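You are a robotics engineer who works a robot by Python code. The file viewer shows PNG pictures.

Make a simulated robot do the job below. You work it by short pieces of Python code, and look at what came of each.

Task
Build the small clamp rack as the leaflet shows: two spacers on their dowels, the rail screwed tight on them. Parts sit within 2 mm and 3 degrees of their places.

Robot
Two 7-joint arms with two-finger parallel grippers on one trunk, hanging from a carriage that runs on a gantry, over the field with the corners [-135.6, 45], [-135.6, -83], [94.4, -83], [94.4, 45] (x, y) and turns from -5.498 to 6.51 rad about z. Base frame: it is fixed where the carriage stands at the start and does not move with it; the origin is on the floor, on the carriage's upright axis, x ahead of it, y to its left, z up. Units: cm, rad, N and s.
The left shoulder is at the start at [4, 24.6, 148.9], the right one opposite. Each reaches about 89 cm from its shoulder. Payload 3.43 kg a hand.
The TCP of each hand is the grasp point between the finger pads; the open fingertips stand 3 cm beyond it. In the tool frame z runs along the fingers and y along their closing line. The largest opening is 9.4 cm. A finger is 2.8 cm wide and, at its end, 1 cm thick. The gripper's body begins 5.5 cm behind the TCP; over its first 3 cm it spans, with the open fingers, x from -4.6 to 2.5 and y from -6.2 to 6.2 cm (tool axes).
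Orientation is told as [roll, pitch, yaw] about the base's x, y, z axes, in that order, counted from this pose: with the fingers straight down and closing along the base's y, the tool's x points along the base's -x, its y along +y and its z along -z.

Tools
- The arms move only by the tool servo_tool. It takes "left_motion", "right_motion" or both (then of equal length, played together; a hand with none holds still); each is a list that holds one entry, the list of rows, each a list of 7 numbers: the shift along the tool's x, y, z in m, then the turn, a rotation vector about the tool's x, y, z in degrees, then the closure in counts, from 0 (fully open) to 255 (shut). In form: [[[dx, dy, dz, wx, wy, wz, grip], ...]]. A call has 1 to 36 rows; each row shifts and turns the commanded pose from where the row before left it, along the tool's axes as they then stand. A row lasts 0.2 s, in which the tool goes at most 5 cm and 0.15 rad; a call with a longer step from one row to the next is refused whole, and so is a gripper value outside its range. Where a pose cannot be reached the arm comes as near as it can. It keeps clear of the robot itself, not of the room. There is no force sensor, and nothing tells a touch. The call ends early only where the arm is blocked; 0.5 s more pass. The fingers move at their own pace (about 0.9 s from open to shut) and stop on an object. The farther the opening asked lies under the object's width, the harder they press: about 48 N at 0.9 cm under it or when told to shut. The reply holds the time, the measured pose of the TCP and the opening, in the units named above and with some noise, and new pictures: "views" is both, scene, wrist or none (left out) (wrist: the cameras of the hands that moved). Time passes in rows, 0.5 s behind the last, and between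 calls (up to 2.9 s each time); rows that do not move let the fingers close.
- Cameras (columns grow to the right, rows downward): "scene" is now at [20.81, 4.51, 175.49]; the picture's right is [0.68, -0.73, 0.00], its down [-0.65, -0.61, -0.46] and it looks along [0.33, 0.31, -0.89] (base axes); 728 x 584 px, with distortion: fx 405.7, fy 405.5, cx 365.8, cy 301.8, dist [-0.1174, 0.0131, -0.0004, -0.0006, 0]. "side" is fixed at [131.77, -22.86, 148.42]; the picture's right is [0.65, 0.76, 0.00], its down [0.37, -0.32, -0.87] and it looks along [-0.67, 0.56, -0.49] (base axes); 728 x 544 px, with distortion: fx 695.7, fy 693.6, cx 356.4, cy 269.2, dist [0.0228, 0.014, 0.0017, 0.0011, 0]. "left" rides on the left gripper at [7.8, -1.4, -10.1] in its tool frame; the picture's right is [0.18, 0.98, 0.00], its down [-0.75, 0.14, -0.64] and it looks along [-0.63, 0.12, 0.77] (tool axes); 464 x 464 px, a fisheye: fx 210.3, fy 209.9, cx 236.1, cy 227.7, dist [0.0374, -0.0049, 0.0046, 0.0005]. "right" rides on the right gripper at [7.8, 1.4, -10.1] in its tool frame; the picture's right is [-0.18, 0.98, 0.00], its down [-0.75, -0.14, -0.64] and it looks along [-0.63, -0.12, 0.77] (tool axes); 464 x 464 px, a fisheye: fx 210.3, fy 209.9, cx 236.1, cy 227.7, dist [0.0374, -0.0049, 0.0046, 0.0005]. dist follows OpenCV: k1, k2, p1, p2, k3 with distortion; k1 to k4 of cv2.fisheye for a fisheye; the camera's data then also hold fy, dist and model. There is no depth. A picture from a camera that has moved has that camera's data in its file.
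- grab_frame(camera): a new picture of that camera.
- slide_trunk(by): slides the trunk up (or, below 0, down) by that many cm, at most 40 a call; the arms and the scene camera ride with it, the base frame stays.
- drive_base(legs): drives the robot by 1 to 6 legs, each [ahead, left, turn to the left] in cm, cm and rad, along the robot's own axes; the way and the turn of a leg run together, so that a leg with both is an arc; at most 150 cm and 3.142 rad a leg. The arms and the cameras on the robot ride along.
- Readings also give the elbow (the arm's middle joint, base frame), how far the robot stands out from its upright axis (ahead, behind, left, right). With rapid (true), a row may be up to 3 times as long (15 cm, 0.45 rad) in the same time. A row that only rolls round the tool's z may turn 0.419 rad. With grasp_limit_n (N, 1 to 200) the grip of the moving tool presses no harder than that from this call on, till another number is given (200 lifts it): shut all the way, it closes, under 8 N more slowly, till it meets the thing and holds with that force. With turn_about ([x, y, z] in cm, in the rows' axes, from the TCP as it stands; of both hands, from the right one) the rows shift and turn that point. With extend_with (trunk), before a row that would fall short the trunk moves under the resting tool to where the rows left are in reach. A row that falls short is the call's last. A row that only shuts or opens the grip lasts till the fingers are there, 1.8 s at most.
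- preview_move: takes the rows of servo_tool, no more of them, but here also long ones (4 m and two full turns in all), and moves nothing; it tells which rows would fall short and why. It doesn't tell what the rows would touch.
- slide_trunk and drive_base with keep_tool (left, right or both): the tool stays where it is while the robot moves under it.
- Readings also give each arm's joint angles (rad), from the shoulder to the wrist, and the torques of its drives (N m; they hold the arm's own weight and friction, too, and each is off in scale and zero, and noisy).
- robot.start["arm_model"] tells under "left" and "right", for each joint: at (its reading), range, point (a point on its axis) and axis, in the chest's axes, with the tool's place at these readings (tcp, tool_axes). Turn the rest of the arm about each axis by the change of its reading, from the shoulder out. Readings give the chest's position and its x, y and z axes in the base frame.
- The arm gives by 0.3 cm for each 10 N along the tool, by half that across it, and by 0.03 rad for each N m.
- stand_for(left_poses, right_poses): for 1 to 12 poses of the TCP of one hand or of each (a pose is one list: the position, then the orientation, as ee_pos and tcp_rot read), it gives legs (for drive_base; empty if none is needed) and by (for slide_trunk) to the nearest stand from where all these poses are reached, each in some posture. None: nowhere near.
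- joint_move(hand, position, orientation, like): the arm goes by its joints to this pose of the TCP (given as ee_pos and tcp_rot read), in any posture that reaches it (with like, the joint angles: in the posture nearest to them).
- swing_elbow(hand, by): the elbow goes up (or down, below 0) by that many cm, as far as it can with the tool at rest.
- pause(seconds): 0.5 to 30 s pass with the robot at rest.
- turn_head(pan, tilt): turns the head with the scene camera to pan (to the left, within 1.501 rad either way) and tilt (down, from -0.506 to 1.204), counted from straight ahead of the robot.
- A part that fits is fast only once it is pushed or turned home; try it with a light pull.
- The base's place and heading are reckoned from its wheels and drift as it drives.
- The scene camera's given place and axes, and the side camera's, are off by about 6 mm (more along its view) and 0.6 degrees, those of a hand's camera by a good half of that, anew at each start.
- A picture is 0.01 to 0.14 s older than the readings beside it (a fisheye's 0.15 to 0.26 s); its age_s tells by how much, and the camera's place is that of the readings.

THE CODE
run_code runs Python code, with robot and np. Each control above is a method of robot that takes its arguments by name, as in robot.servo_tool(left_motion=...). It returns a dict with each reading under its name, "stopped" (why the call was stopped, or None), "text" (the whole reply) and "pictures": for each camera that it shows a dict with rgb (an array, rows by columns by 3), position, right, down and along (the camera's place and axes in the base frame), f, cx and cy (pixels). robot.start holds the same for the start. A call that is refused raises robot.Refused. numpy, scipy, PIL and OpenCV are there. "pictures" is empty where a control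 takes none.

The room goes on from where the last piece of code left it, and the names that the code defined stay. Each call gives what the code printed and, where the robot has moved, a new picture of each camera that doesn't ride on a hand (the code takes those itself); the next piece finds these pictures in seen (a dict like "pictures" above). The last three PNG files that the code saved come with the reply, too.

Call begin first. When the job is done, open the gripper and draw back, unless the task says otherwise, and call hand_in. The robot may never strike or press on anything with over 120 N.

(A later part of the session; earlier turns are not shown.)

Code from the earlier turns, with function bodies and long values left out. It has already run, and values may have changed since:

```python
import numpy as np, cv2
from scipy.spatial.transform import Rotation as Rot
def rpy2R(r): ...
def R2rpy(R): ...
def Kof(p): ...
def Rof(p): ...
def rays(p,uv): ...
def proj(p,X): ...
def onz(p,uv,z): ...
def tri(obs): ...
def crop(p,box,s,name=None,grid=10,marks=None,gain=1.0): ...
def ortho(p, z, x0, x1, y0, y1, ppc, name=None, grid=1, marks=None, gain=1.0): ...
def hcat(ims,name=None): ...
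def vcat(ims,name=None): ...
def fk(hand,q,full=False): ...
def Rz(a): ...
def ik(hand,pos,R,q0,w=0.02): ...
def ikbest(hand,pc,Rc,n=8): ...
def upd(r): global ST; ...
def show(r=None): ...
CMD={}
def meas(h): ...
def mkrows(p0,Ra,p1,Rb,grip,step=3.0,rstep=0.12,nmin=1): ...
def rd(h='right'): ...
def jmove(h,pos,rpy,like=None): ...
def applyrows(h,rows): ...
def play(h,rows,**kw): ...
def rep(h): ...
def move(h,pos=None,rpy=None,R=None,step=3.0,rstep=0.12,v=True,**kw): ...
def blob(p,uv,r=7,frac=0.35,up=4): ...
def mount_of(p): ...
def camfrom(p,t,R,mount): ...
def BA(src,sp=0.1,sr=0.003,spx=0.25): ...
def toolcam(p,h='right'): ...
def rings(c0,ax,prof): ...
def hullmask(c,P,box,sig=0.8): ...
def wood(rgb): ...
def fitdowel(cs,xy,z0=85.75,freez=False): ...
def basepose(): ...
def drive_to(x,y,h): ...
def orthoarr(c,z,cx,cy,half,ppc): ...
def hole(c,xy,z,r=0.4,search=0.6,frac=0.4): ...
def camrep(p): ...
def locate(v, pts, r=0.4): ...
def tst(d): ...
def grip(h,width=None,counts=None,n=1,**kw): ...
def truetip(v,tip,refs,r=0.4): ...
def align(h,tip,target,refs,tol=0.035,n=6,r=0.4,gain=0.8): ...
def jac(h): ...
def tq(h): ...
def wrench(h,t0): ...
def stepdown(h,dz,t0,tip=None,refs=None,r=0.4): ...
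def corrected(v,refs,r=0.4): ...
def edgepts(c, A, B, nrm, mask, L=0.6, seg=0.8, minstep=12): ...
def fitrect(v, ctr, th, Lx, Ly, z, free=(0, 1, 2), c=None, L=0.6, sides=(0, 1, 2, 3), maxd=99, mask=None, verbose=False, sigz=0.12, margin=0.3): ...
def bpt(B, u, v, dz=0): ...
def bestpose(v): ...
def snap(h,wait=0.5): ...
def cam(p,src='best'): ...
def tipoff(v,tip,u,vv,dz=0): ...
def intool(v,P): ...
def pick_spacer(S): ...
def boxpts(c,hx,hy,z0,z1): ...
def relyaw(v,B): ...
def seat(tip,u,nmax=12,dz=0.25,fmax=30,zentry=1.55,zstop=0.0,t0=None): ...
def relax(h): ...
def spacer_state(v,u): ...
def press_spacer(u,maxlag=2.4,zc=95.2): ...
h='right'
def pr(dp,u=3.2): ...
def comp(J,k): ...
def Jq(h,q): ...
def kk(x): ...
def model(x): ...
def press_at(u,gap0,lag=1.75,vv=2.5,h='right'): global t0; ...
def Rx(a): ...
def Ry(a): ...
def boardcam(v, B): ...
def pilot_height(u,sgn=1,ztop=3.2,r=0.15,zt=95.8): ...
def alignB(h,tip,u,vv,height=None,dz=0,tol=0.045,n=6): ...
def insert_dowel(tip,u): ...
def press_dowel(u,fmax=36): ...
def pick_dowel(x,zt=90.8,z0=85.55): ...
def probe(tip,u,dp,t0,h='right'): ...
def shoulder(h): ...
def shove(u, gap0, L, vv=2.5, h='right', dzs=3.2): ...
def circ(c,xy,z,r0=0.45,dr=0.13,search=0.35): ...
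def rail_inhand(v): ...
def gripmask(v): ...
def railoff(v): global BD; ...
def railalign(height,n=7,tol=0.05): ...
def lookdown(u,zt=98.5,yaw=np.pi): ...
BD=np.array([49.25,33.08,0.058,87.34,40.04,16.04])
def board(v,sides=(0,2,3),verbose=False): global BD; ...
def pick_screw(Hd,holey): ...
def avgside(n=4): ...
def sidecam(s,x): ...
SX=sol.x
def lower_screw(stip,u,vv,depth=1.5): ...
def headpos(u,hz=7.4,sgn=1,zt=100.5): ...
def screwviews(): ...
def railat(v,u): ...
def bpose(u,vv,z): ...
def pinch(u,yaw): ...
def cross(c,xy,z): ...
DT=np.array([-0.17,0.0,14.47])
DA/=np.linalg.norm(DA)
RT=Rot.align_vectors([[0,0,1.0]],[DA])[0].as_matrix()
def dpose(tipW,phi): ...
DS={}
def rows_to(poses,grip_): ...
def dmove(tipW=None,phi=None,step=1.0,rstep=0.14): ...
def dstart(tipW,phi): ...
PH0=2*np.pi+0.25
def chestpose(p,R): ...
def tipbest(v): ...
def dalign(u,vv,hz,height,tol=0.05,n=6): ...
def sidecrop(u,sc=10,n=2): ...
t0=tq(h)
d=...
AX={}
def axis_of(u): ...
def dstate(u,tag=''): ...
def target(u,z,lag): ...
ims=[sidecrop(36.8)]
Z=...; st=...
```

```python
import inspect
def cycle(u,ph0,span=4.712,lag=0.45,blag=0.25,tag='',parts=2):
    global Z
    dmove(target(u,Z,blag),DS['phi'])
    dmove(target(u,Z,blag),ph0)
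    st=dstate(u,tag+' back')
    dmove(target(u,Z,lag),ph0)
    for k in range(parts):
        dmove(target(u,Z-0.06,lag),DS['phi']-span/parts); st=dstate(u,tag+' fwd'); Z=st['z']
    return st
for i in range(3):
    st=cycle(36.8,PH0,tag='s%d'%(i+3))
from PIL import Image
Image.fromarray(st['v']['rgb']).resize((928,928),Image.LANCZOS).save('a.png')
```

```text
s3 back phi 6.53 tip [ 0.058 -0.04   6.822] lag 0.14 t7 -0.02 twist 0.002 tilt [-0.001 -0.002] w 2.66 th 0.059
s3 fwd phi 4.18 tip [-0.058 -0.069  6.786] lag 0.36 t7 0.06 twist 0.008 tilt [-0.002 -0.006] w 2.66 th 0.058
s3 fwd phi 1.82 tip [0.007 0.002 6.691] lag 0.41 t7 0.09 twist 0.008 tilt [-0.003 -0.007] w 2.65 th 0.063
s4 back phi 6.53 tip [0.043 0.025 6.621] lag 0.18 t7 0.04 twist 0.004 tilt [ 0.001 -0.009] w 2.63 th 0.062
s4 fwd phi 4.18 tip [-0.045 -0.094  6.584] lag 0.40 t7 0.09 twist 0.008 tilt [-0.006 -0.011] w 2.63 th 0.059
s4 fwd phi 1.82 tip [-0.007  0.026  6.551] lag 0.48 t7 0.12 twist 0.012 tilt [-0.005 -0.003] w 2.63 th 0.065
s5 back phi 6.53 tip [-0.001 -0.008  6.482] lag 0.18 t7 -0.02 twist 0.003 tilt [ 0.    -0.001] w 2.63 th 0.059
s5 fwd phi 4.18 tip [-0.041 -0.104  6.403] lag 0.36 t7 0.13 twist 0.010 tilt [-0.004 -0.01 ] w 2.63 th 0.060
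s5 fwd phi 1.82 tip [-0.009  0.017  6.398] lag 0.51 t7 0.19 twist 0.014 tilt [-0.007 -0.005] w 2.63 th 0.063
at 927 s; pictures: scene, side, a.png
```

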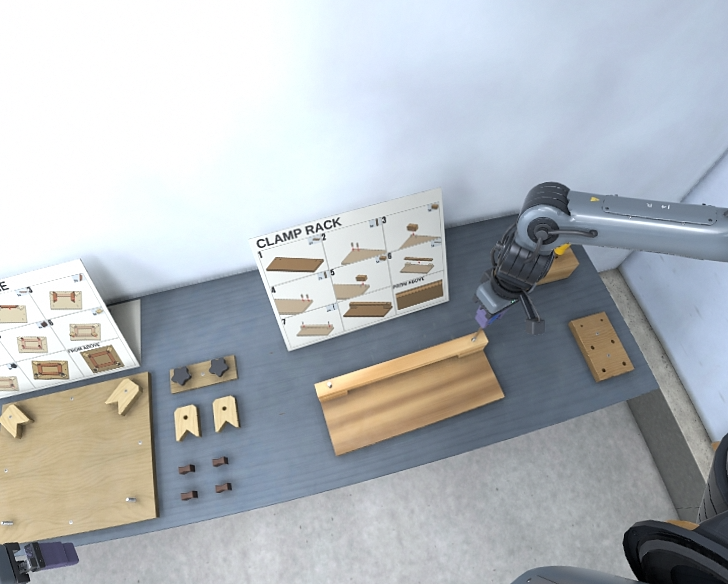

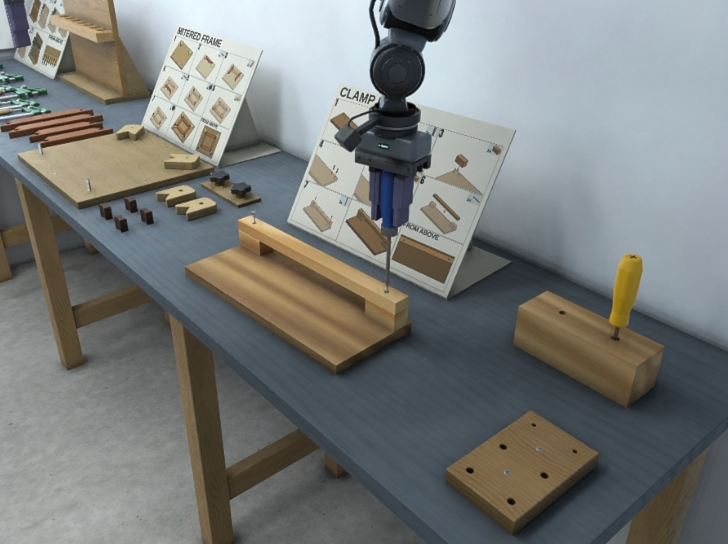

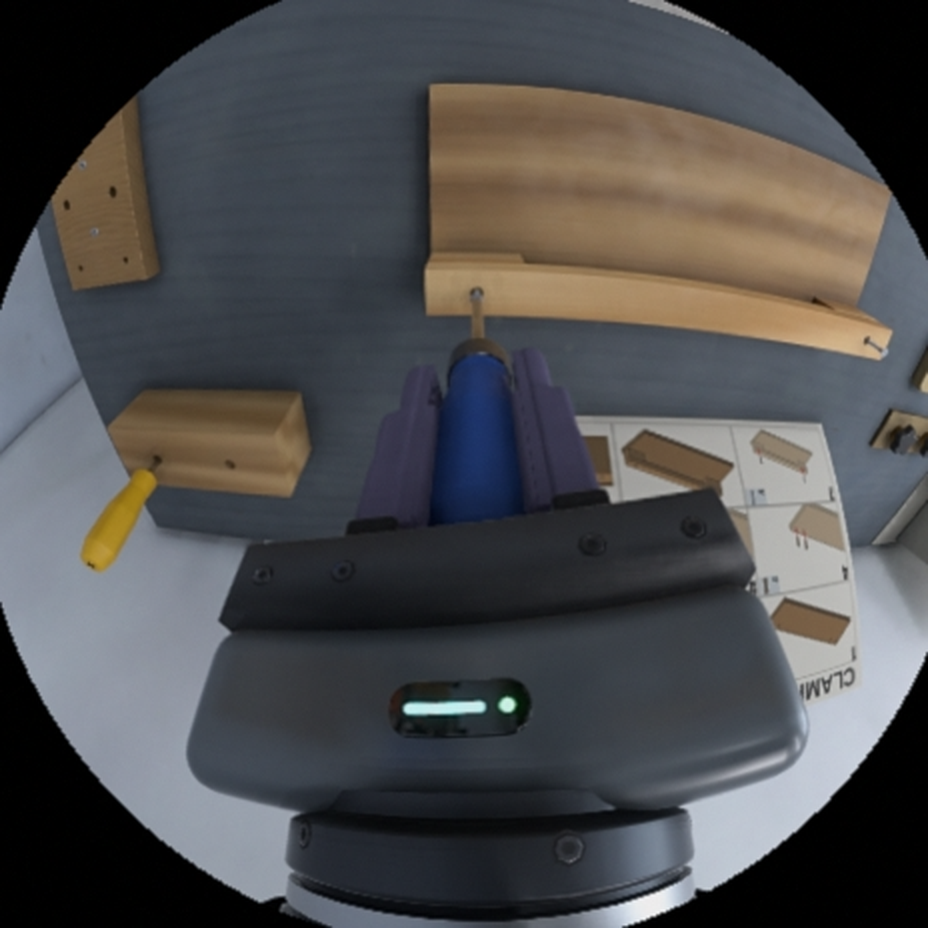

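```python
for i in range(3):
    st=cycle(36.8,PH0,lag=0.55,tag='s%d'%(i+6))
```

```text
s6 back phi 6.53 tip [0.031 0.002 6.329] lag 0.18 t7 -0.01 twist 0.002 tilt [-0.    -0.002] w 2.63 th 0.060
s6 fwd phi 4.18 tip [-0.023 -0.15   6.174] lag 0.39 t7 0.13 twist 0.014 tilt [-0.001 -0.009] w 2.63 th 0.063
s6 fwd phi 1.82 tip [0.009 0.026 6.149] lag 0.59 t7 0.16 twist 0.012 tilt [-0.005 -0.011] w 2.63 th 0.062
s7 back phi 6.53 tip [0.003 0.034 6.078] lag 0.18 t7 -0.04 twist 0.000 tilt [-0.007 -0.012] w 2.63 th 0.062
s7 fwd phi 4.18 tip [-0.001 -0.087  6.   ] lag 0.46 t7 0.29 twist 0.013 tilt [-0.002 -0.016] w 2.63 th 0.061
s7 fwd phi 1.82 tip [ 0.    -0.033  5.888] lag 0.50 t7 0.25 twist 0.018 tilt [-0.003 -0.011] w 2.63 th 0.063
s8 back phi 6.53 tip [-0.058 -0.008  5.895] lag 0.26 t7 -0.03 twist 0.003 tilt [-0.009 -0.007] w 2.63 th 0.065
s8 fwd phi 4.18 tip [-0.003 -0.08   5.789] lag 0.51 t7 0.22 twist 0.014 tilt [-0.008 -0.015] w 2.63 th 0.065
s8 fwd phi 1.82 tip [ 0.024 -0.02   5.717] lag 0.54 t7 0.28 twist 0.012 tilt [-0.001 -0.011] w 2.63 th 0.068
at 978 s; pictures: scene, side
```

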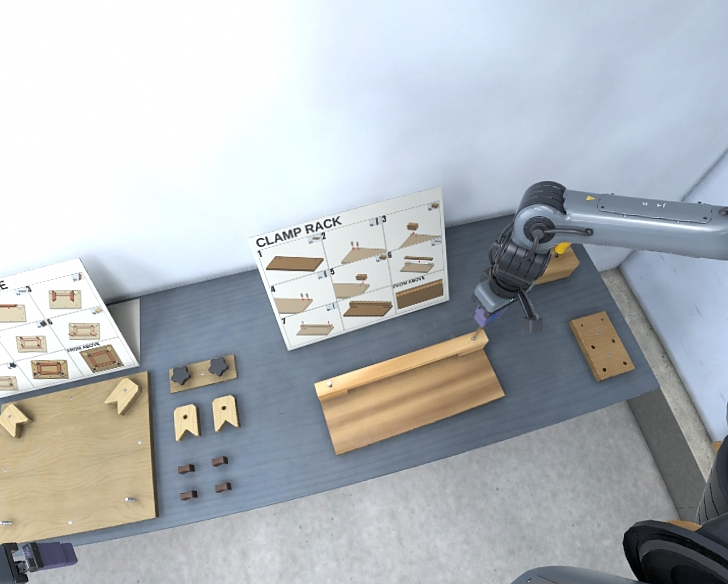

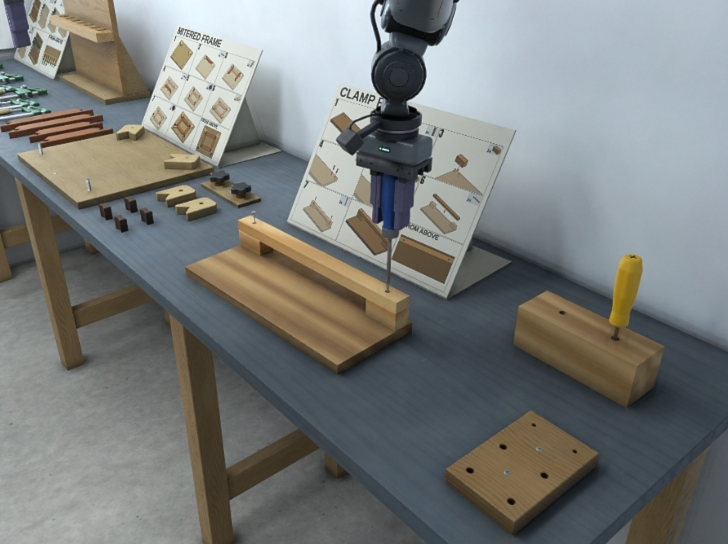

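```python
v=st['v']; B=board(v); print(B, AX)
BD=np.array(B) if False else BD
a=sidecrop(36.8,sc=14,n=4); b=sidecrop(3.2,sc=14,n=4)
m=proj(cam(v),bpt(B,36.8,2.5,5.5))[0]; print(m)
c=crop(v['rgb'],(m[0]-30,m[1]-25,m[0]+30,m[1]+25),10,grid=0)
hcat([a,b,c]).save('a.png')
```

```text
[49.049 33.333  0.068 87.34  40.04  16.04 ] {36.8: array([65.447, 39.854])}
[238.258 148.181]
at 978 s; pictures: a.png
```

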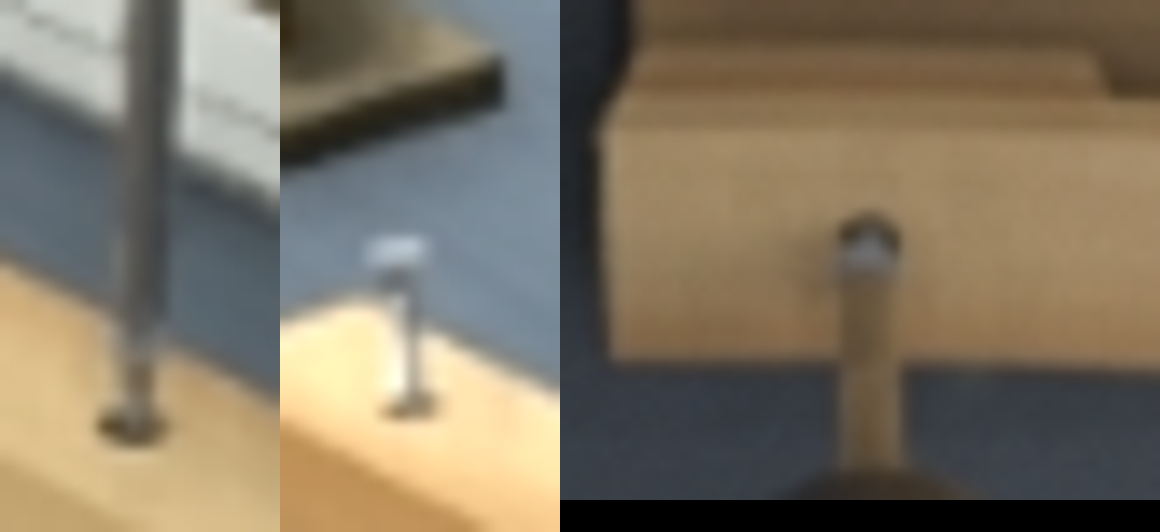

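```python
print('tipbest-cmd',tipbest(v)-DS['tip'], 'rad',(np.r_[AX[36.8],0]-shoulder(h)))
st=cycle(36.8,PH0,lag=0.55,tag='s9')
v=st['v']; print('tipbest-cmd',tipbest(v)-DS['tip'],AX, axis_of(36.8))
V_END=v
```

```text
tipbest-cmd [0.033 0.303 0.537] rad [   5.821   35.712 -152.675]
s9 back phi 6.53 tip [-0.052  0.067  5.766] lag 0.30 t7 -0.01 twist 0.006 tilt [-0.005 -0.01 ] w 2.63 th 0.070
s9 fwd phi 4.18 tip [-0.003 -0.125  5.538] lag 0.43 t7 0.26 twist 0.017 tilt [-0.009 -0.017] w 2.63 th 0.070
s9 fwd phi 1.82 tip [ 0.043 -0.002  5.52 ] lag 0.59 t7 0.29 twist 0.020 tilt [-0.005 -0.014] w 2.63 th 0.073
tipbest-cmd [0.016 0.25  0.592] {36.8: array([65.46 , 39.992])} [65.423 40.055 87.34 ]
at 996 s; pictures: scene, side
```

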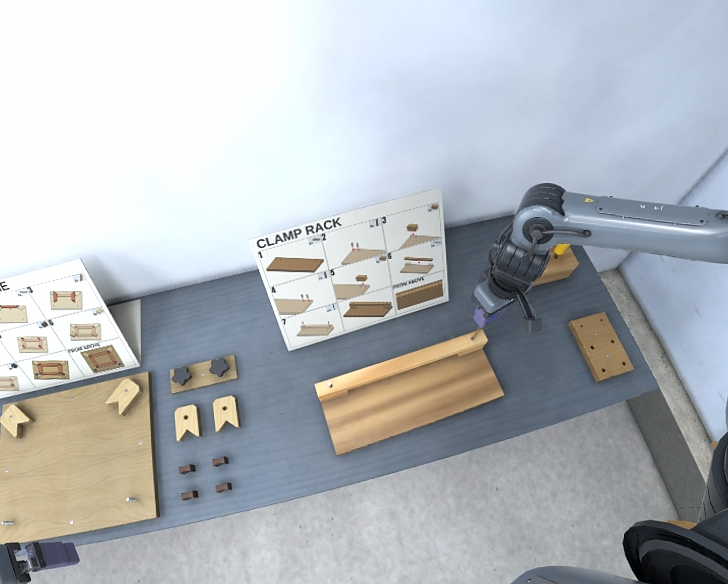

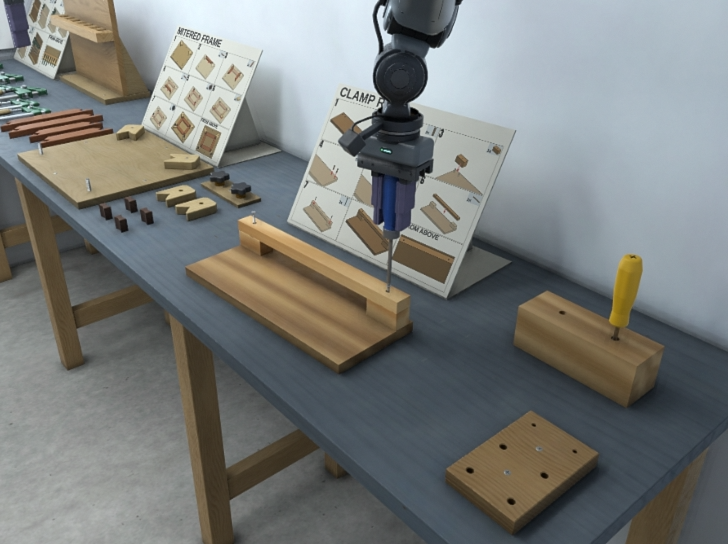

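```python
def target(u,z,lag,k=0.5):
    P=np.r_[AX[u],0]; rad=(P-shoulder(h))*[1,1,0]; rad/=np.linalg.norm(rad)
    return P-k*max(lag,0)*rad+[0,0,z-lag]
dmove(target(36.8,Z,0.2)); dmove(target(36.8,Z,0.0)); dmove(target(36.8,Z+0.6,0.0),step=0.3); dmove(target(36.8,Z+2.5,0.0))
v=snap(h); B=board(v); print(B)
a=sidecrop(36.8,sc=14,n=6)
m=proj(cam(v),bpt(B,36.8,2.5,5.5))[0]; print(m)
c=crop(v['rgb'],(m[0]-30,m[1]-25,m[0]+30,m[1]+35),10,grid=0)
for dz in (5.25,5.5,5.75,6.0,6.25): print(dz,(proj(cam(v),bpt(B,36.8,2.5,dz))[0]-m+[30,25])*10)
T=tipbest(v); print('tip px',(proj(cam(v),T)[0]-m+[30,25])*10)
hcat([a,c]).save('a.png')
```

```text
[49.139 33.42   0.074 87.34  40.04  16.04 ]
[240.156 139.729]
5.25 [299.683 244.972]
5.5 [300. 250.]
5.75 [300.322 255.112]
6.0 [300.65  260.311]
6.25 [300.982 265.599]
tip px [277.689 336.523]
at 999 s; pictures: scene, side, a.png
```

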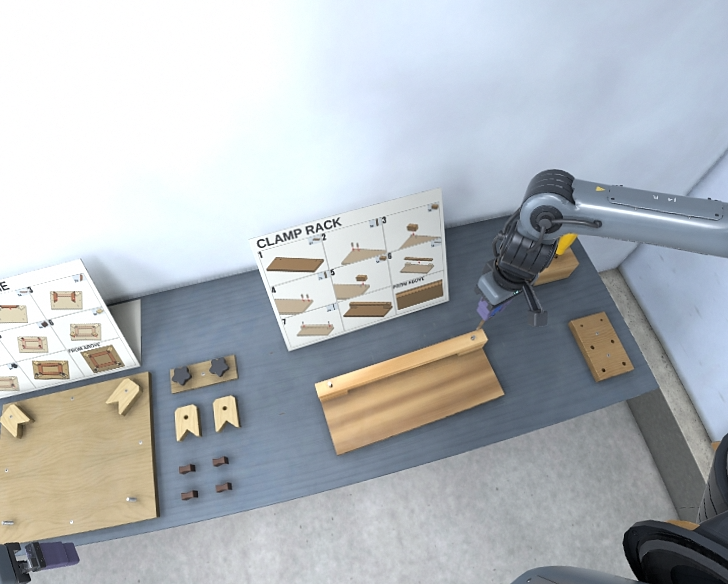

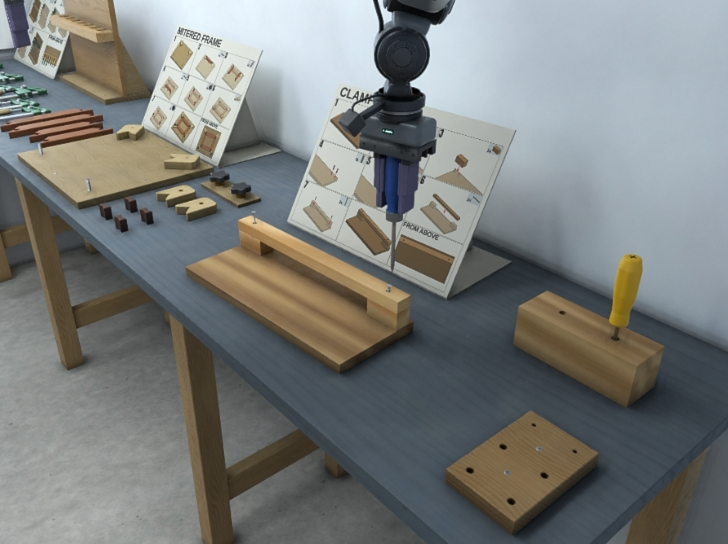

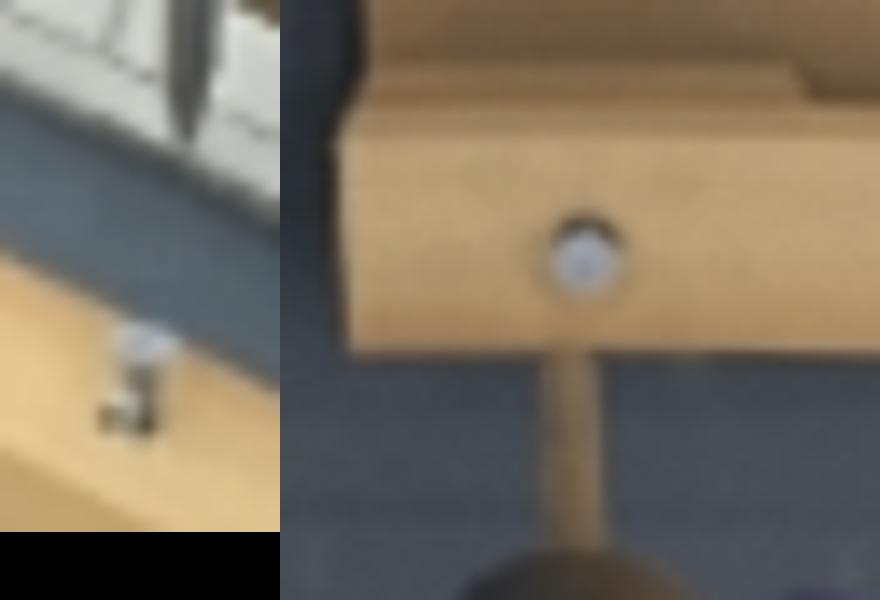

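```python
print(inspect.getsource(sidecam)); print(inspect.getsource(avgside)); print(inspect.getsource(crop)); print(SX,DT,DA,RT)
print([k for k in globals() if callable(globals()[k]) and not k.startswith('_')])
print(tipoff(v,DT,36.8,2.5,0)[0])
```

```text
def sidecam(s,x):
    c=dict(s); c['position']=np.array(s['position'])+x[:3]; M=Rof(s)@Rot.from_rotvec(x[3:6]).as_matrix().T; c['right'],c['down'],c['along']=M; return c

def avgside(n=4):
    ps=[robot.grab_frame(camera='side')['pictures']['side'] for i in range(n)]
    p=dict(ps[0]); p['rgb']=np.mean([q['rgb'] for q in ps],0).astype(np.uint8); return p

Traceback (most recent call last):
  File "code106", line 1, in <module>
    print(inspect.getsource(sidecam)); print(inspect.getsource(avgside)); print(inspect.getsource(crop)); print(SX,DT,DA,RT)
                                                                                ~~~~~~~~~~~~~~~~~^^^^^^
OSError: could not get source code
at 999 s; pictures: none, as the robot has not moved
```

```python
print(SX,DT,DA,RT)
print(tipoff(v,DT,36.8,2.5,0)[0])
# raise a bit so the tip stands in front of the white leaflet in the side view
P0=np.r_[AX[36.8],96.6]
dmove(P0)
ims=[];TM=[]
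for ph in (1.82,1.82+1.571,1.82+3.142,1.82+4.712):
    dmove(P0,ph); v=snap(h,1.0); s=avgside(4); cs=sidecam(s,SX); T=tipbest(v); m=proj(cs,T)[0]
    TM.append(dict(v=v,s=s,T=T,m=m,ph=ph))
    x0,y0=int(round(m[0]))-10,int(round(m[1]))-26
    im=Image.fromarray(s['rgb'][y0:y0+36,x0:x0+21]).resize((21*16,36*16),Image.BICUBIC)
    from PIL import ImageDraw
    d=ImageDraw.Draw(im); px=((m[0]-x0+0.5)*16,(m[1]-y0+0.5)*16); d.ellipse([px[0]-3,px[1]-3,px[0]+3,px[1]+3],fill=(255,0,0))
    ims.append(im); print(ph,T,m)
hcat(ims).save('a.png')
```

```text
[-0.011  0.011 -0.26   0.001 -0.004 -0.001] [-0.17  0.   14.47] [-0.009  0.     1.   ] [[ 1.     0.     0.009]
 [ 0.     1.     0.   ]
 [-0.009  0.     1.   ]]
[0.266 0.376 8.2  ]
1.82 [65.775 40.523 96.9  ] [392.932 266.219]
3.391 [65.625 40.514 96.824] [392.195 266.307]
4.962 [65.559 40.556 96.773] [392.088 266.348]
6.532 [65.597 40.512 96.825] [392.054 266.236]
at 1012 s; pictures: scene, side, a.png
```

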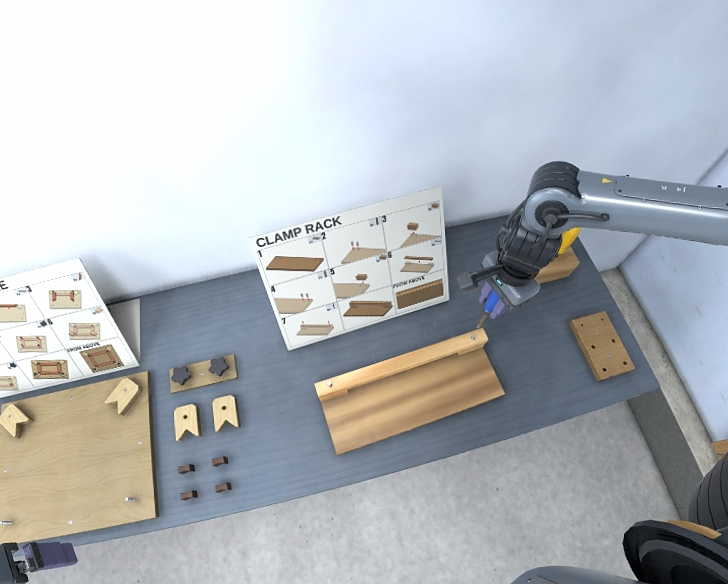

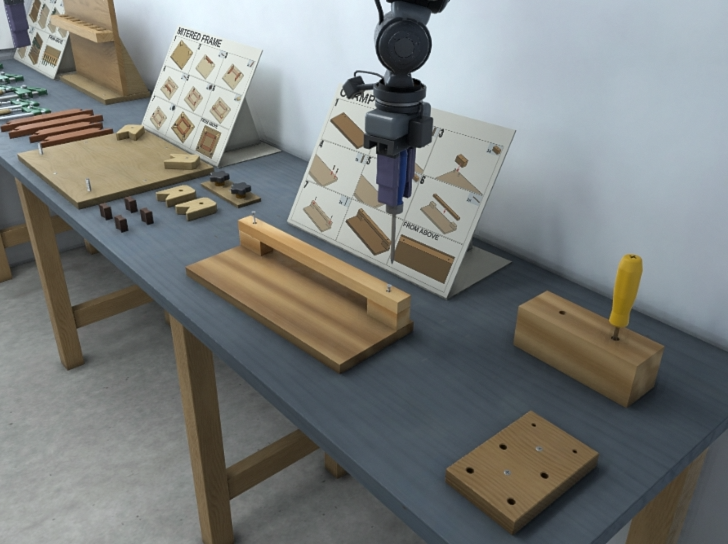

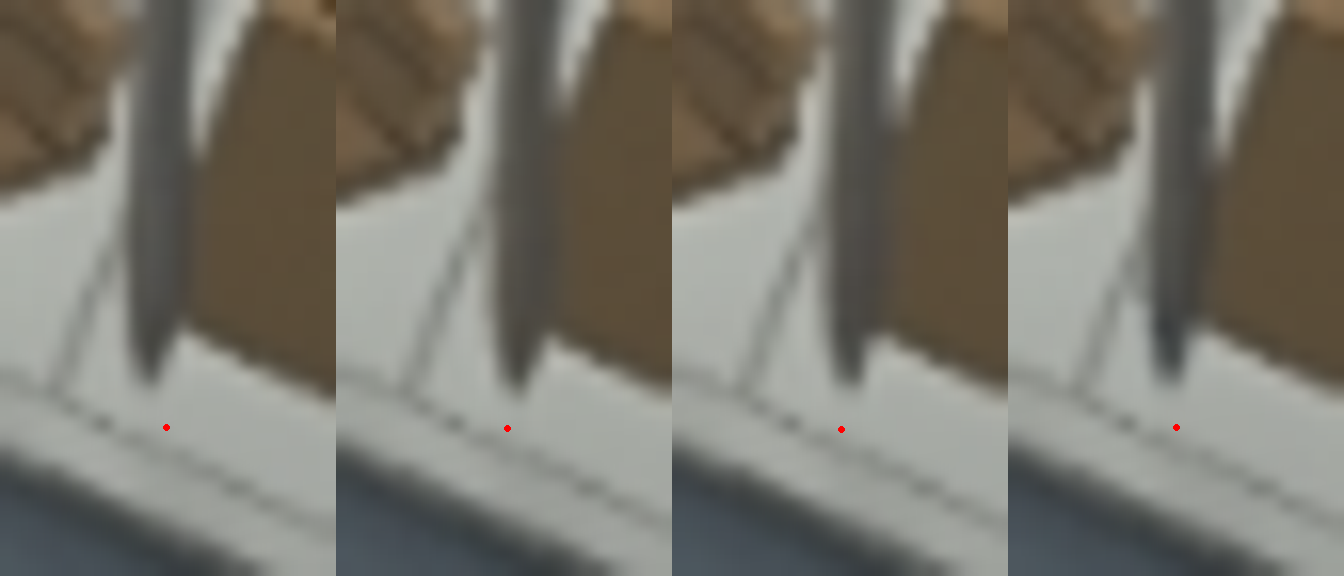

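```python
obs=[(150,387),(518-336,395),(850-672,392),(1169-1008,386)]
A=[];b=[]
for t,o in zip(TM,obs):
    v=t['v']; cs=sidecam(t['s'],SX); m=t['m']; x0,y0=int(round(m[0]))-10,int(round(m[1]))-26
    px=np.array([o[0]/16-0.5+x0,o[1]/16-0.5+y0])
    J=np.array([(proj(cs,t['T']+v['best'][1]@e*0.1)[0]-m)/0.1 for e in np.eye(3)]).T
    A.append(np.c_[J,[1,0]]); b.append(px-m)
    print('meas-cmd',v['meas'][0]-v['cmd'][0],Rot.from_matrix(v['meas'][1]@v['cmd'][1].T).as_rotvec(),'cam-cmd',camrep(v)[0]-v['cmd'][0],Rot.from_matrix(camrep(v)[1]@v['cmd'][1].T).as_rotvec())
x=np.linalg.lstsq(np.vstack(A),np.hstack(b),rcond=None); print(x[0],np.vstack(A)@x[0]-np.hstack(b))
```

```text
meas-cmd [0.32  0.517 0.309] [0.001 0.    0.003] cam-cmd [0.326 0.515 0.292] [0.003 0.002 0.002]
meas-cmd [0.152 0.508 0.209] [ 0.003  0.001 -0.005] cam-cmd [0.189 0.512 0.239] [ 0.001  0.001 -0.005]
meas-cmd [0.1   0.64  0.149] [-0.002  0.    -0.001] cam-cmd [0.098 0.525 0.198] [-0.003 -0.001  0.   ]
meas-cmd [0.059 0.598 0.259] [-0.002  0.003 -0.003] cam-cmd [0.248 0.457 0.19 ] [-0.     0.002 -0.003]
[ 0.121  0.057 -0.416 -0.162] [ 0.232  0.326 -0.321  0.09   0.122 -0.252 -0.033 -0.164]
at 1012 s; pictures: none, as the robot has not moved
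```

```python
print(chestpose if not callable(chestpose) else '', [k for k in LAST.keys()] if 'LAST' in globals() else '')
# hand-camera check of the shaft's centre line (tool y)
ims=[]
for t in TM:
    v=t['v']; tc=toolcam(v)
    m=proj(tc,np.array([-0.05,0.06,14.05]))[0]
    x0,y0=int(round(m[0]))-12,int(round(m[1]))-8
    im=Image.fromarray(v['rgb'][y0:y0+36,x0:x0+25]).resize((25*16,36*16),Image.BICUBIC); d=ImageDraw.Draw(im)
    for zz in (14.05,13,12,11,10,9):
        q=proj(tc,np.array([-0.05*zz/14,0.06*zz/14,zz]))[0]; px=((q[0]-x0+0.5)*16,(q[1]-y0+0.5)*16); d.ellipse([px[0]-3,px[1]-3,px[0]+3,px[1]+3],fill=(255,0,0))
    ims.append(im)
hcat(ims).save('a.png')
print((proj(tc,np.array([-0.05,0.16,14.05]))[0]-m)*16,(proj(tc,np.array([0.05,0.06,14.05]))[0]-m)*16)
```

```text
[13.33 -2.29] [ -2.427 -12.456]
at 1012 s; pictures: a.png
```

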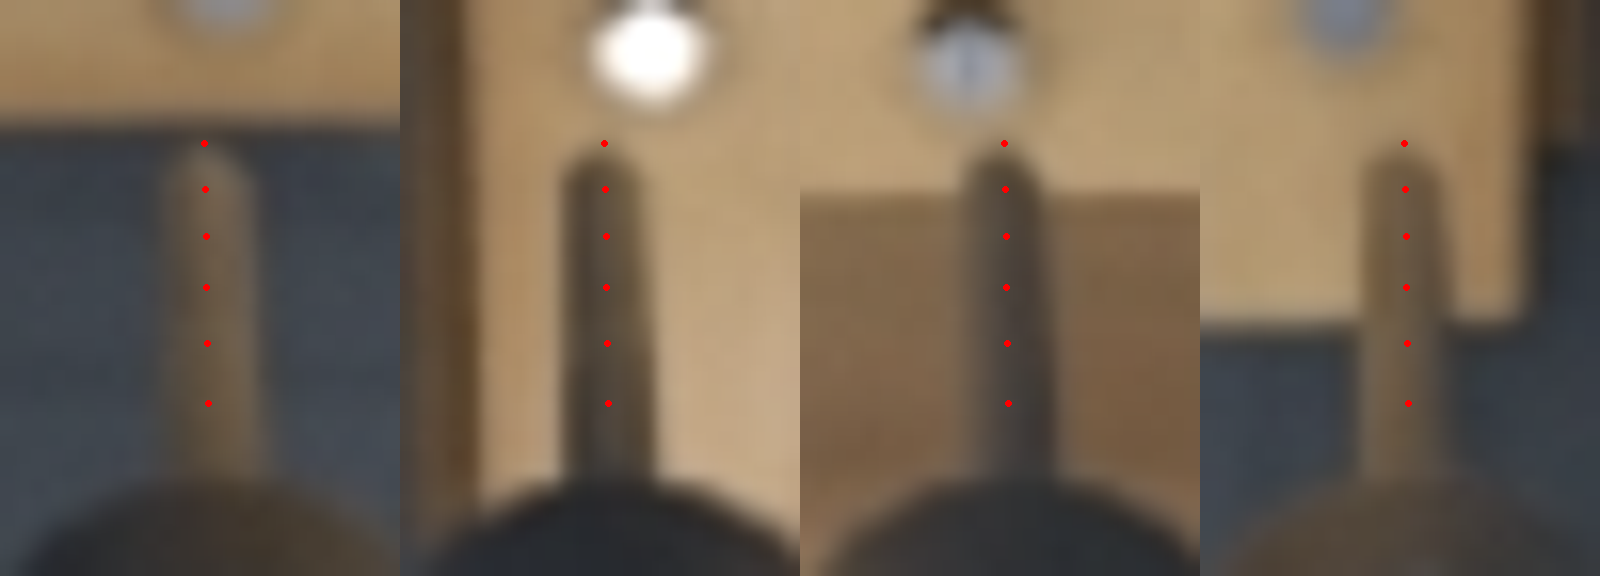

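```python
DT=np.array([-0.05,0.05,14.05]); DA=np.array([0,0.0,1.0]); RT=np.eye(3)
def resync(n=2):
    # the arm's own command drifts from the one that I track: take the free-air offset over
    ds=[];rs=[]
    for i in range(n):
        v=snap(h); ds.append(v['best'][0]-v['cmd'][0]); rs.append(Rot.from_matrix(v['best'][1]@v['cmd'][1].T).as_rotvec())
    d=np.mean(ds,0); CMD[h]=(CMD[h][0]+d,CMD[h][1]); DS['tip']=CMD[h][0]+CMD[h][1]@DT
    print('resync',d,np.mean(rs,0)); return d
CMD[h]=(CMD[h][0]+np.array([0.18,0.54,0.23]),CMD[h][1])
dstart(np.r_[65.5,40.2,99.8],6.53)
B=BD.copy(); PL=bpt(B,3.2,2.5); print(PL)
dmove(np.r_[PL[:2],99.8],6.53,step=2.0)
v=snap(h); print(v['q']); resync()
print(tipoff(v,DT,3.2,2.5,7.5))
Image.fromarray(v['rgb']).resize((928,928),Image.LANCZOS).save('a.png')
```

```text
r cmd [ 65.464  40.139 113.85 ] err [-0.004 -0.079  0.17 ] [ 0.003  0.001 -0.002] q [1.197, 1.372, -1.55, 1.979, -1.276, -0.204, -2.463] w 2.63 cz 152.61
[31.956 37.678 87.34 ]
[ 1.506  0.4   -1.888  1.702 -1.237 -0.106 -1.744]
resync [-0.054 -0.126 -0.04 ] [ 0.001  0.001 -0.001]
(array([-0.178,  0.053,  4.922]), array([49.216, 33.251,  0.073, 87.34 , 40.04 , 16.04 ]))
at 1018 s; pictures: scene, side, a.png
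```

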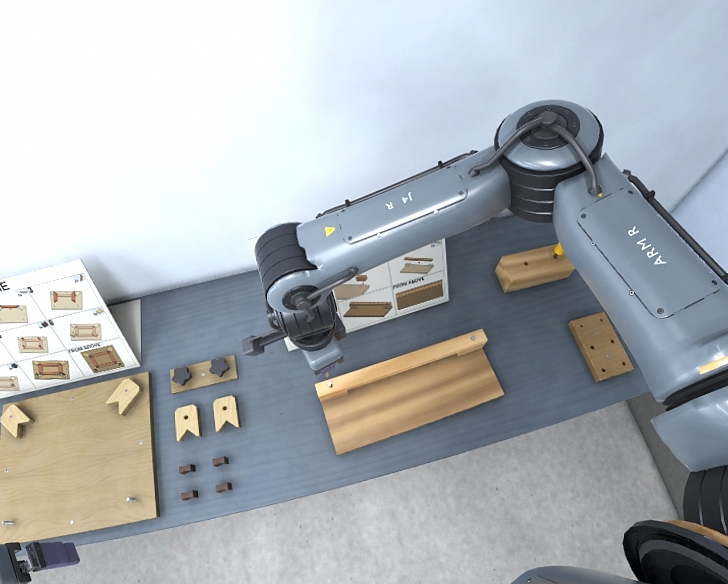

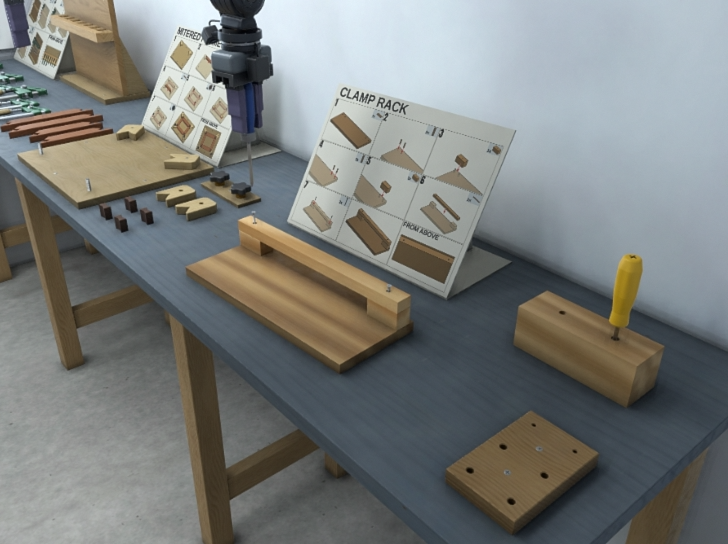

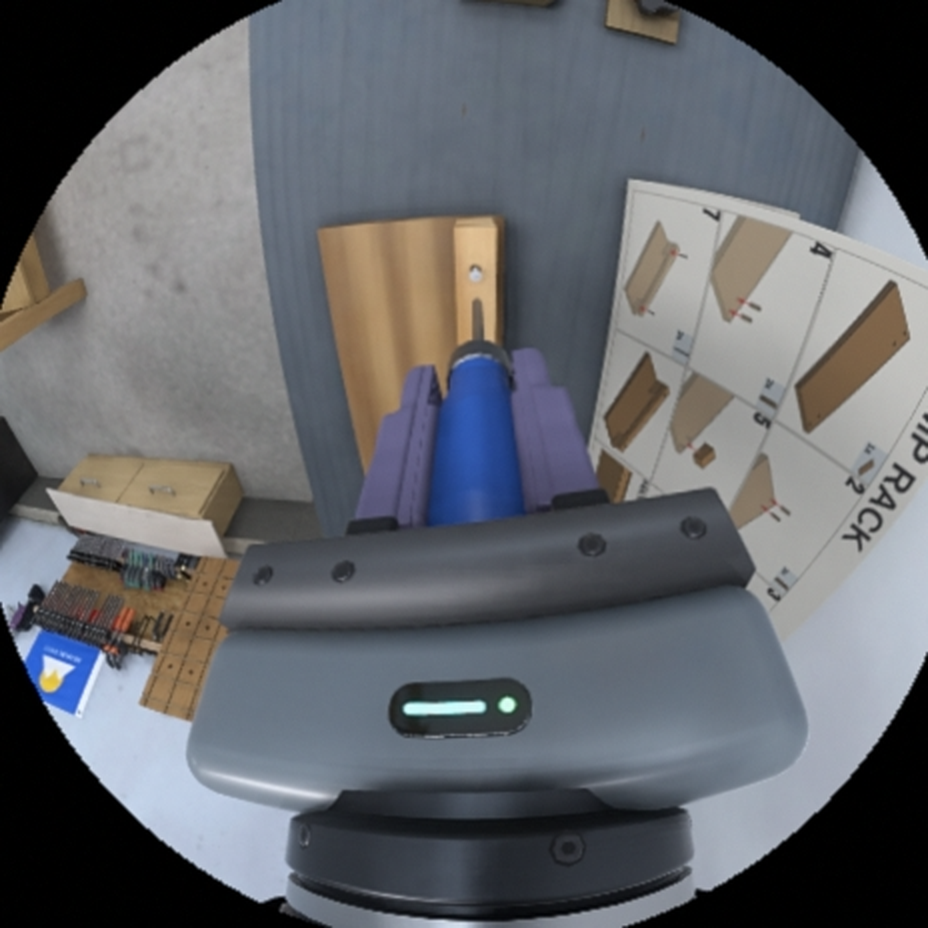

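```python
def tipcrop(v,sc=16):
    tc=toolcam(v); m=proj(tc,DT)[0]
    x0,y0=int(round(m[0]))-12,int(round(m[1]))-16
    im=Image.fromarray(v['rgb'][y0:y0+32,x0:x0+25]).resize((25*sc,32*sc),Image.BICUBIC); d=ImageDraw.Draw(im)
    px=((m[0]-x0+0.5)*sc,(m[1]-y0+0.5)*sc); d.ellipse([px[0]-3,px[1]-3,px[0]+3,px[1]+3],fill=(255,0,0))
    return im
dmove(DS['tip']+[0.15,-0.05,-3.8])
v,d=dalign(3.13,2.53,7.52,0.3)
i1=tipcrop(v); s1=sidecrop(3.2,sc=14,n=4)
dmove(None,6.53-1.571)
v,d=dalign(3.13,2.53,7.52,0.3)
i2=tipcrop(v); s2=sidecrop(3.2,sc=14,n=4)
hcat([i1,s1,i2,s2]).save('a.png')
```

```text
off [0.066 0.064 1.125]
  off [0.078 0.023 0.362]
  off [0.064 0.026 0.367]
  off [0.006 0.064 0.367]
  off [0.012 0.066 0.372]
  off [0.011 0.066 0.372]
  off [ 0.061 -0.027  0.342]
  off [0.083 0.012 0.337]
  off [0.002 0.103 0.317]
  off [-0.064 -0.145  0.31 ]
  off [-0.012 -0.004  0.296]
at 1032 s; pictures: scene, side, a.png
```

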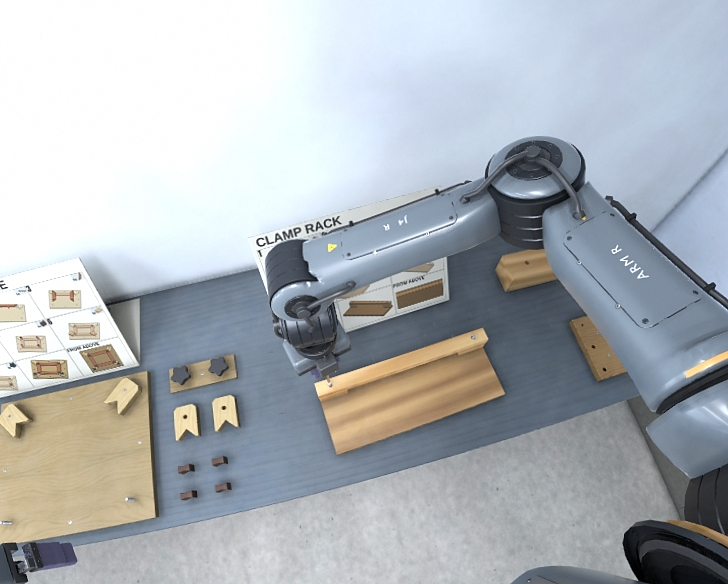

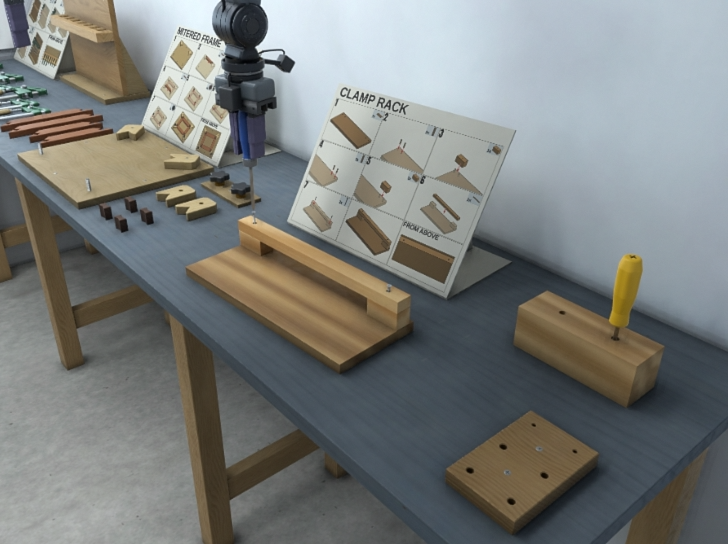

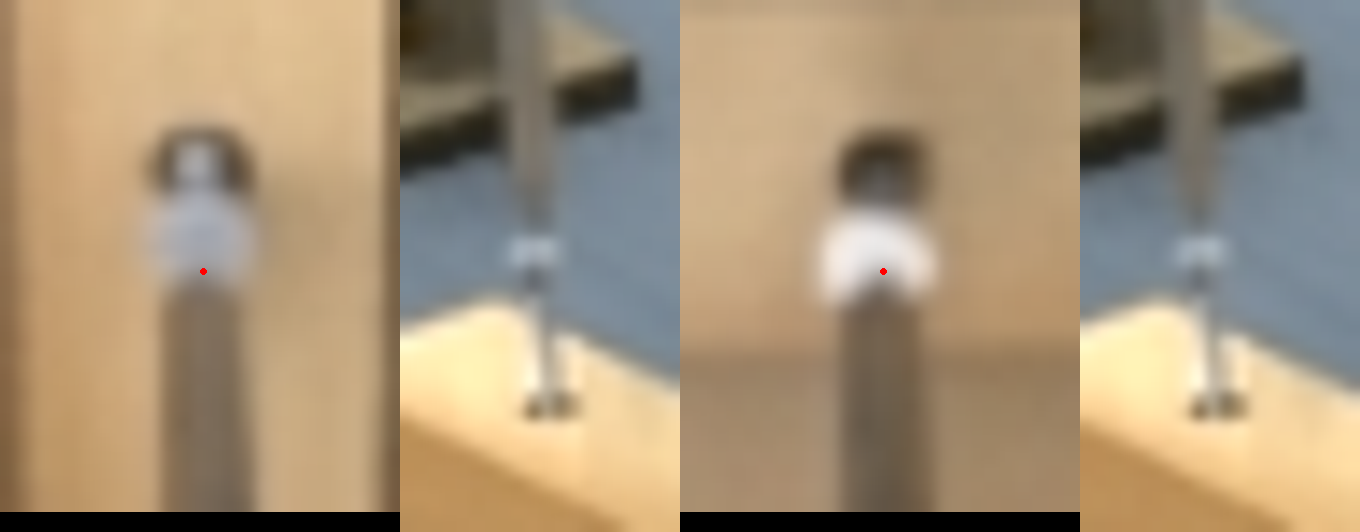

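```python
resync()
t0=np.mean([snap(h)['tq'] for i in range(3)],0)
for i in range(6):
    dmove(DS['tip']-[0,0,0.17]); v=snap(h); d,B=tipoff(v,DT,3.13,2.53,0); w=wrench(h,t0); T=tipbest(v)
    print(i,d,'lag %.2f'%(T[2]-DS['tip'][2]),np.round(w,2),np.round((v['best'][1]@DA)[:2],3))
    if T[2]-DS['tip'][2]>0.22: break
hcat([tipcrop(v),sidecrop(3.2,sc=14,n=4)]).save('a.png')
```

```text
resync [-0.024  0.162  0.026] [ 0.    -0.     0.002]
0 [0.017 0.172 7.606] lag -0.04 [ 0.38  0.82 -0.33 -0.14  0.06  0.  ] [0. 0.]
1 [-0.001 -0.121  7.45 ] lag -0.03 [-0.53  0.15 -0.03 -0.03 -0.18  0.05] [0. 0.]
2 [0.081 0.374 7.345] lag 0.03 [-0.14  0.72  0.1  -0.18 -0.06  0.  ] [0. 0.]
3 [0.034 0.028 7.239] lag 0.10 [ 0.81  0.2  -0.56 -0.04  0.22  0.04] [-0. -0.]
4 [-0.1   -0.224  7.193] lag 0.22 [ 0.99 -0.6  -4.48  0.18  0.3   0.02] [-0.001  0.001]
at 1039 s; pictures: scene, side, a.png
```

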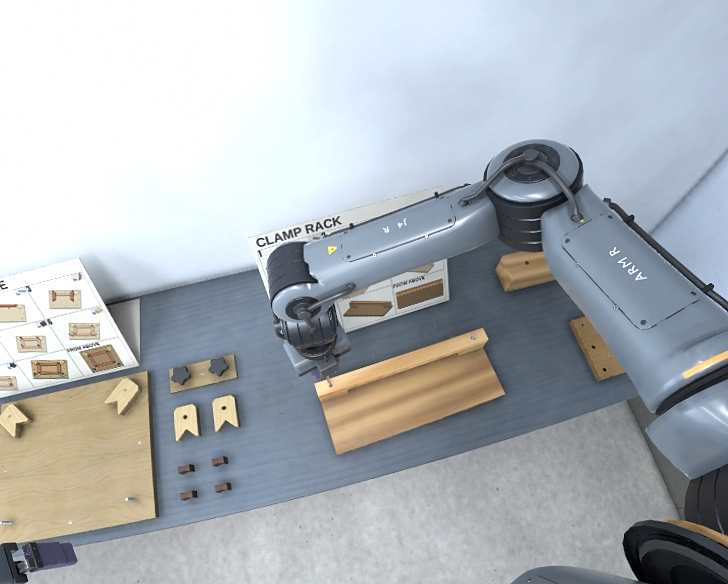

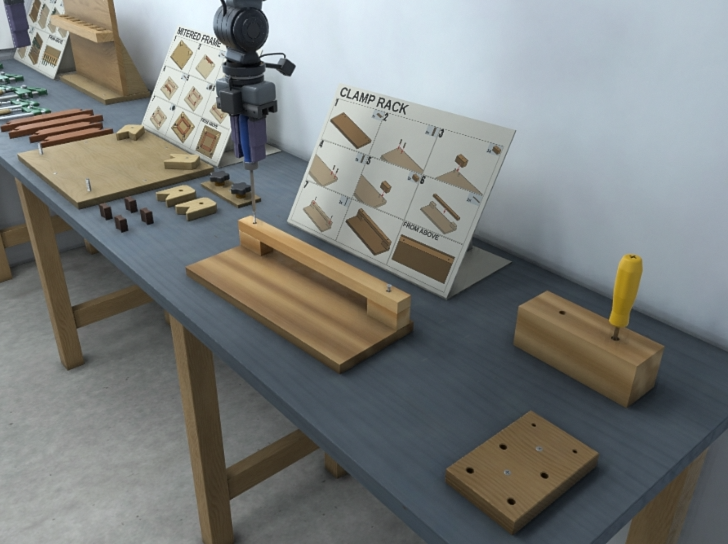

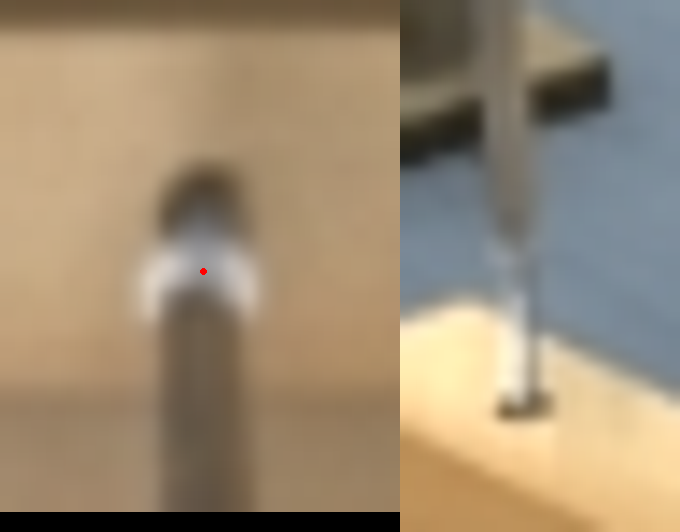

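```python
T0L=t0.copy()
E={'xy':DS['tip'][:2].copy(),'z':tipbest(v)[2],'t0':T0L,'u':3.2,'log':[]}
rad=(DS['tip']-shoulder(h))*[1,1,0]; rad/=np.linalg.norm(rad)
E['xy']=E['xy']+0.3*0.22*rad[:2]
def etarget(lag,dz=0.0):
    P=np.r_[E['xy'],0]; rad=(P-shoulder(h))*[1,1,0]; rad/=np.linalg.norm(rad)
    return P-0.3*max(lag,0)*rad+[0,0,E['z']+dz-lag]
def estate(tag='',gain=0.5):
    v=snap(h); T=tipbest(v); lag=T[2]-DS['tip'][2]; R=v['best'][1]; ax=R@DA
    tw=Rot.from_matrix(R@v['cmd'][1].T).as_rotvec()[2]; w=wrench(h,E['t0'])
    try: B=board(v)
    except Exception: B=np.full(6,np.nan)
    t7=v['tq'][6]-0.32
    E['xy']=E['xy']+np.clip(gain*18*ax[:2],-0.15,0.15); E['z']=T[2]
    print('%s phi %.2f tip %s h %.2f lag %.2f F %s t7 %.2f tw %.3f tilt %s w %.2f th %.3f'%(tag,DS['phi'],np.round(T[:2],2),T[2]-87.34,lag,np.round(w[:3],1),t7,tw,np.round(ax[:2],3),v['w'],B[2]))
    s=dict(v=v,T=T,lag=lag,t7=t7,tw=tw,B=B,F=w,phi=DS['phi']); E['log'].append({k:s[k] for k in s if k!='v'}); return s
def ecycle(ph0,ph1,lag=0.45,blag=0.22,tag='',parts=2):
    dmove(etarget(blag)); dmove(etarget(blag),ph0); s=estate(tag+' back')
    dmove(etarget(lag))
    for k in range(parts):
        dmove(etarget(lag,-0.15/parts),ph0+(ph1-ph0)*(k+1)/parts); s=estate(tag+' fwd ')
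    return s
s=estate('start')
dmove(etarget(0.4)); s=estate('press')
dmove(etarget(0.4,-0.07),2.8); s=estate('fwd'); print(s['v']['q'])
s=ecycle(7.3,2.7,tag='L1'); print(s['v']['q'])
hcat([tipcrop(s['v']),sidecrop(3.2,sc=14,n=4)]).save('a.png')
```

```text
start phi 4.96 tip [31.85 37.7 ] h 7.19 lag 0.22 F [ 0.5  0.2 -5.1] t7 0.00 tw 0.002 tilt [-0.001  0.001] w 2.63 th 0.084
press phi 4.96 tip [31.83 37.68] h 7.18 lag 0.39 F [ 0.6 -0.4 -7.2] t7 0.00 tw 0.002 tilt [-0.001  0.001] w 2.63 th 0.089
fwd phi 2.80 tip [31.85 37.75] h 7.07 lag 0.36 F [ 1.1 -0.1 -8.9] t7 0.11 tw 0.001 tilt [ 0.    -0.002] w 2.63 th 0.072
[ 1.318  0.401 -1.773  1.583 -1.272 -0.232  1.855]
L1 back phi 7.30 tip [31.86 37.57] h 7.12 lag 0.27 F [ -0.2   3.8 -10.3] t7 -0.04 tw -0.001 tilt [-0.  0.] w 2.63 th 0.074
L1 fwd  phi 5.00 tip [31.91 37.65] h 7.04 lag 0.45 F [ -1.2   1.9 -12.5] t7 0.07 tw 0.003 tilt [ 0.002 -0.002] w 2.63 th 0.063
L1 fwd  phi 2.70 tip [31.94 37.59] h 6.96 lag 0.44 F [ -1.2   0.1 -10. ] t7 0.09 tw 0.008 tilt [-0.001 -0.005] w 2.63 th 0.073
[ 1.316  0.403 -1.777  1.583 -1.265 -0.23   1.95 ]
at 1062 s; pictures: scene, side, a.png
```

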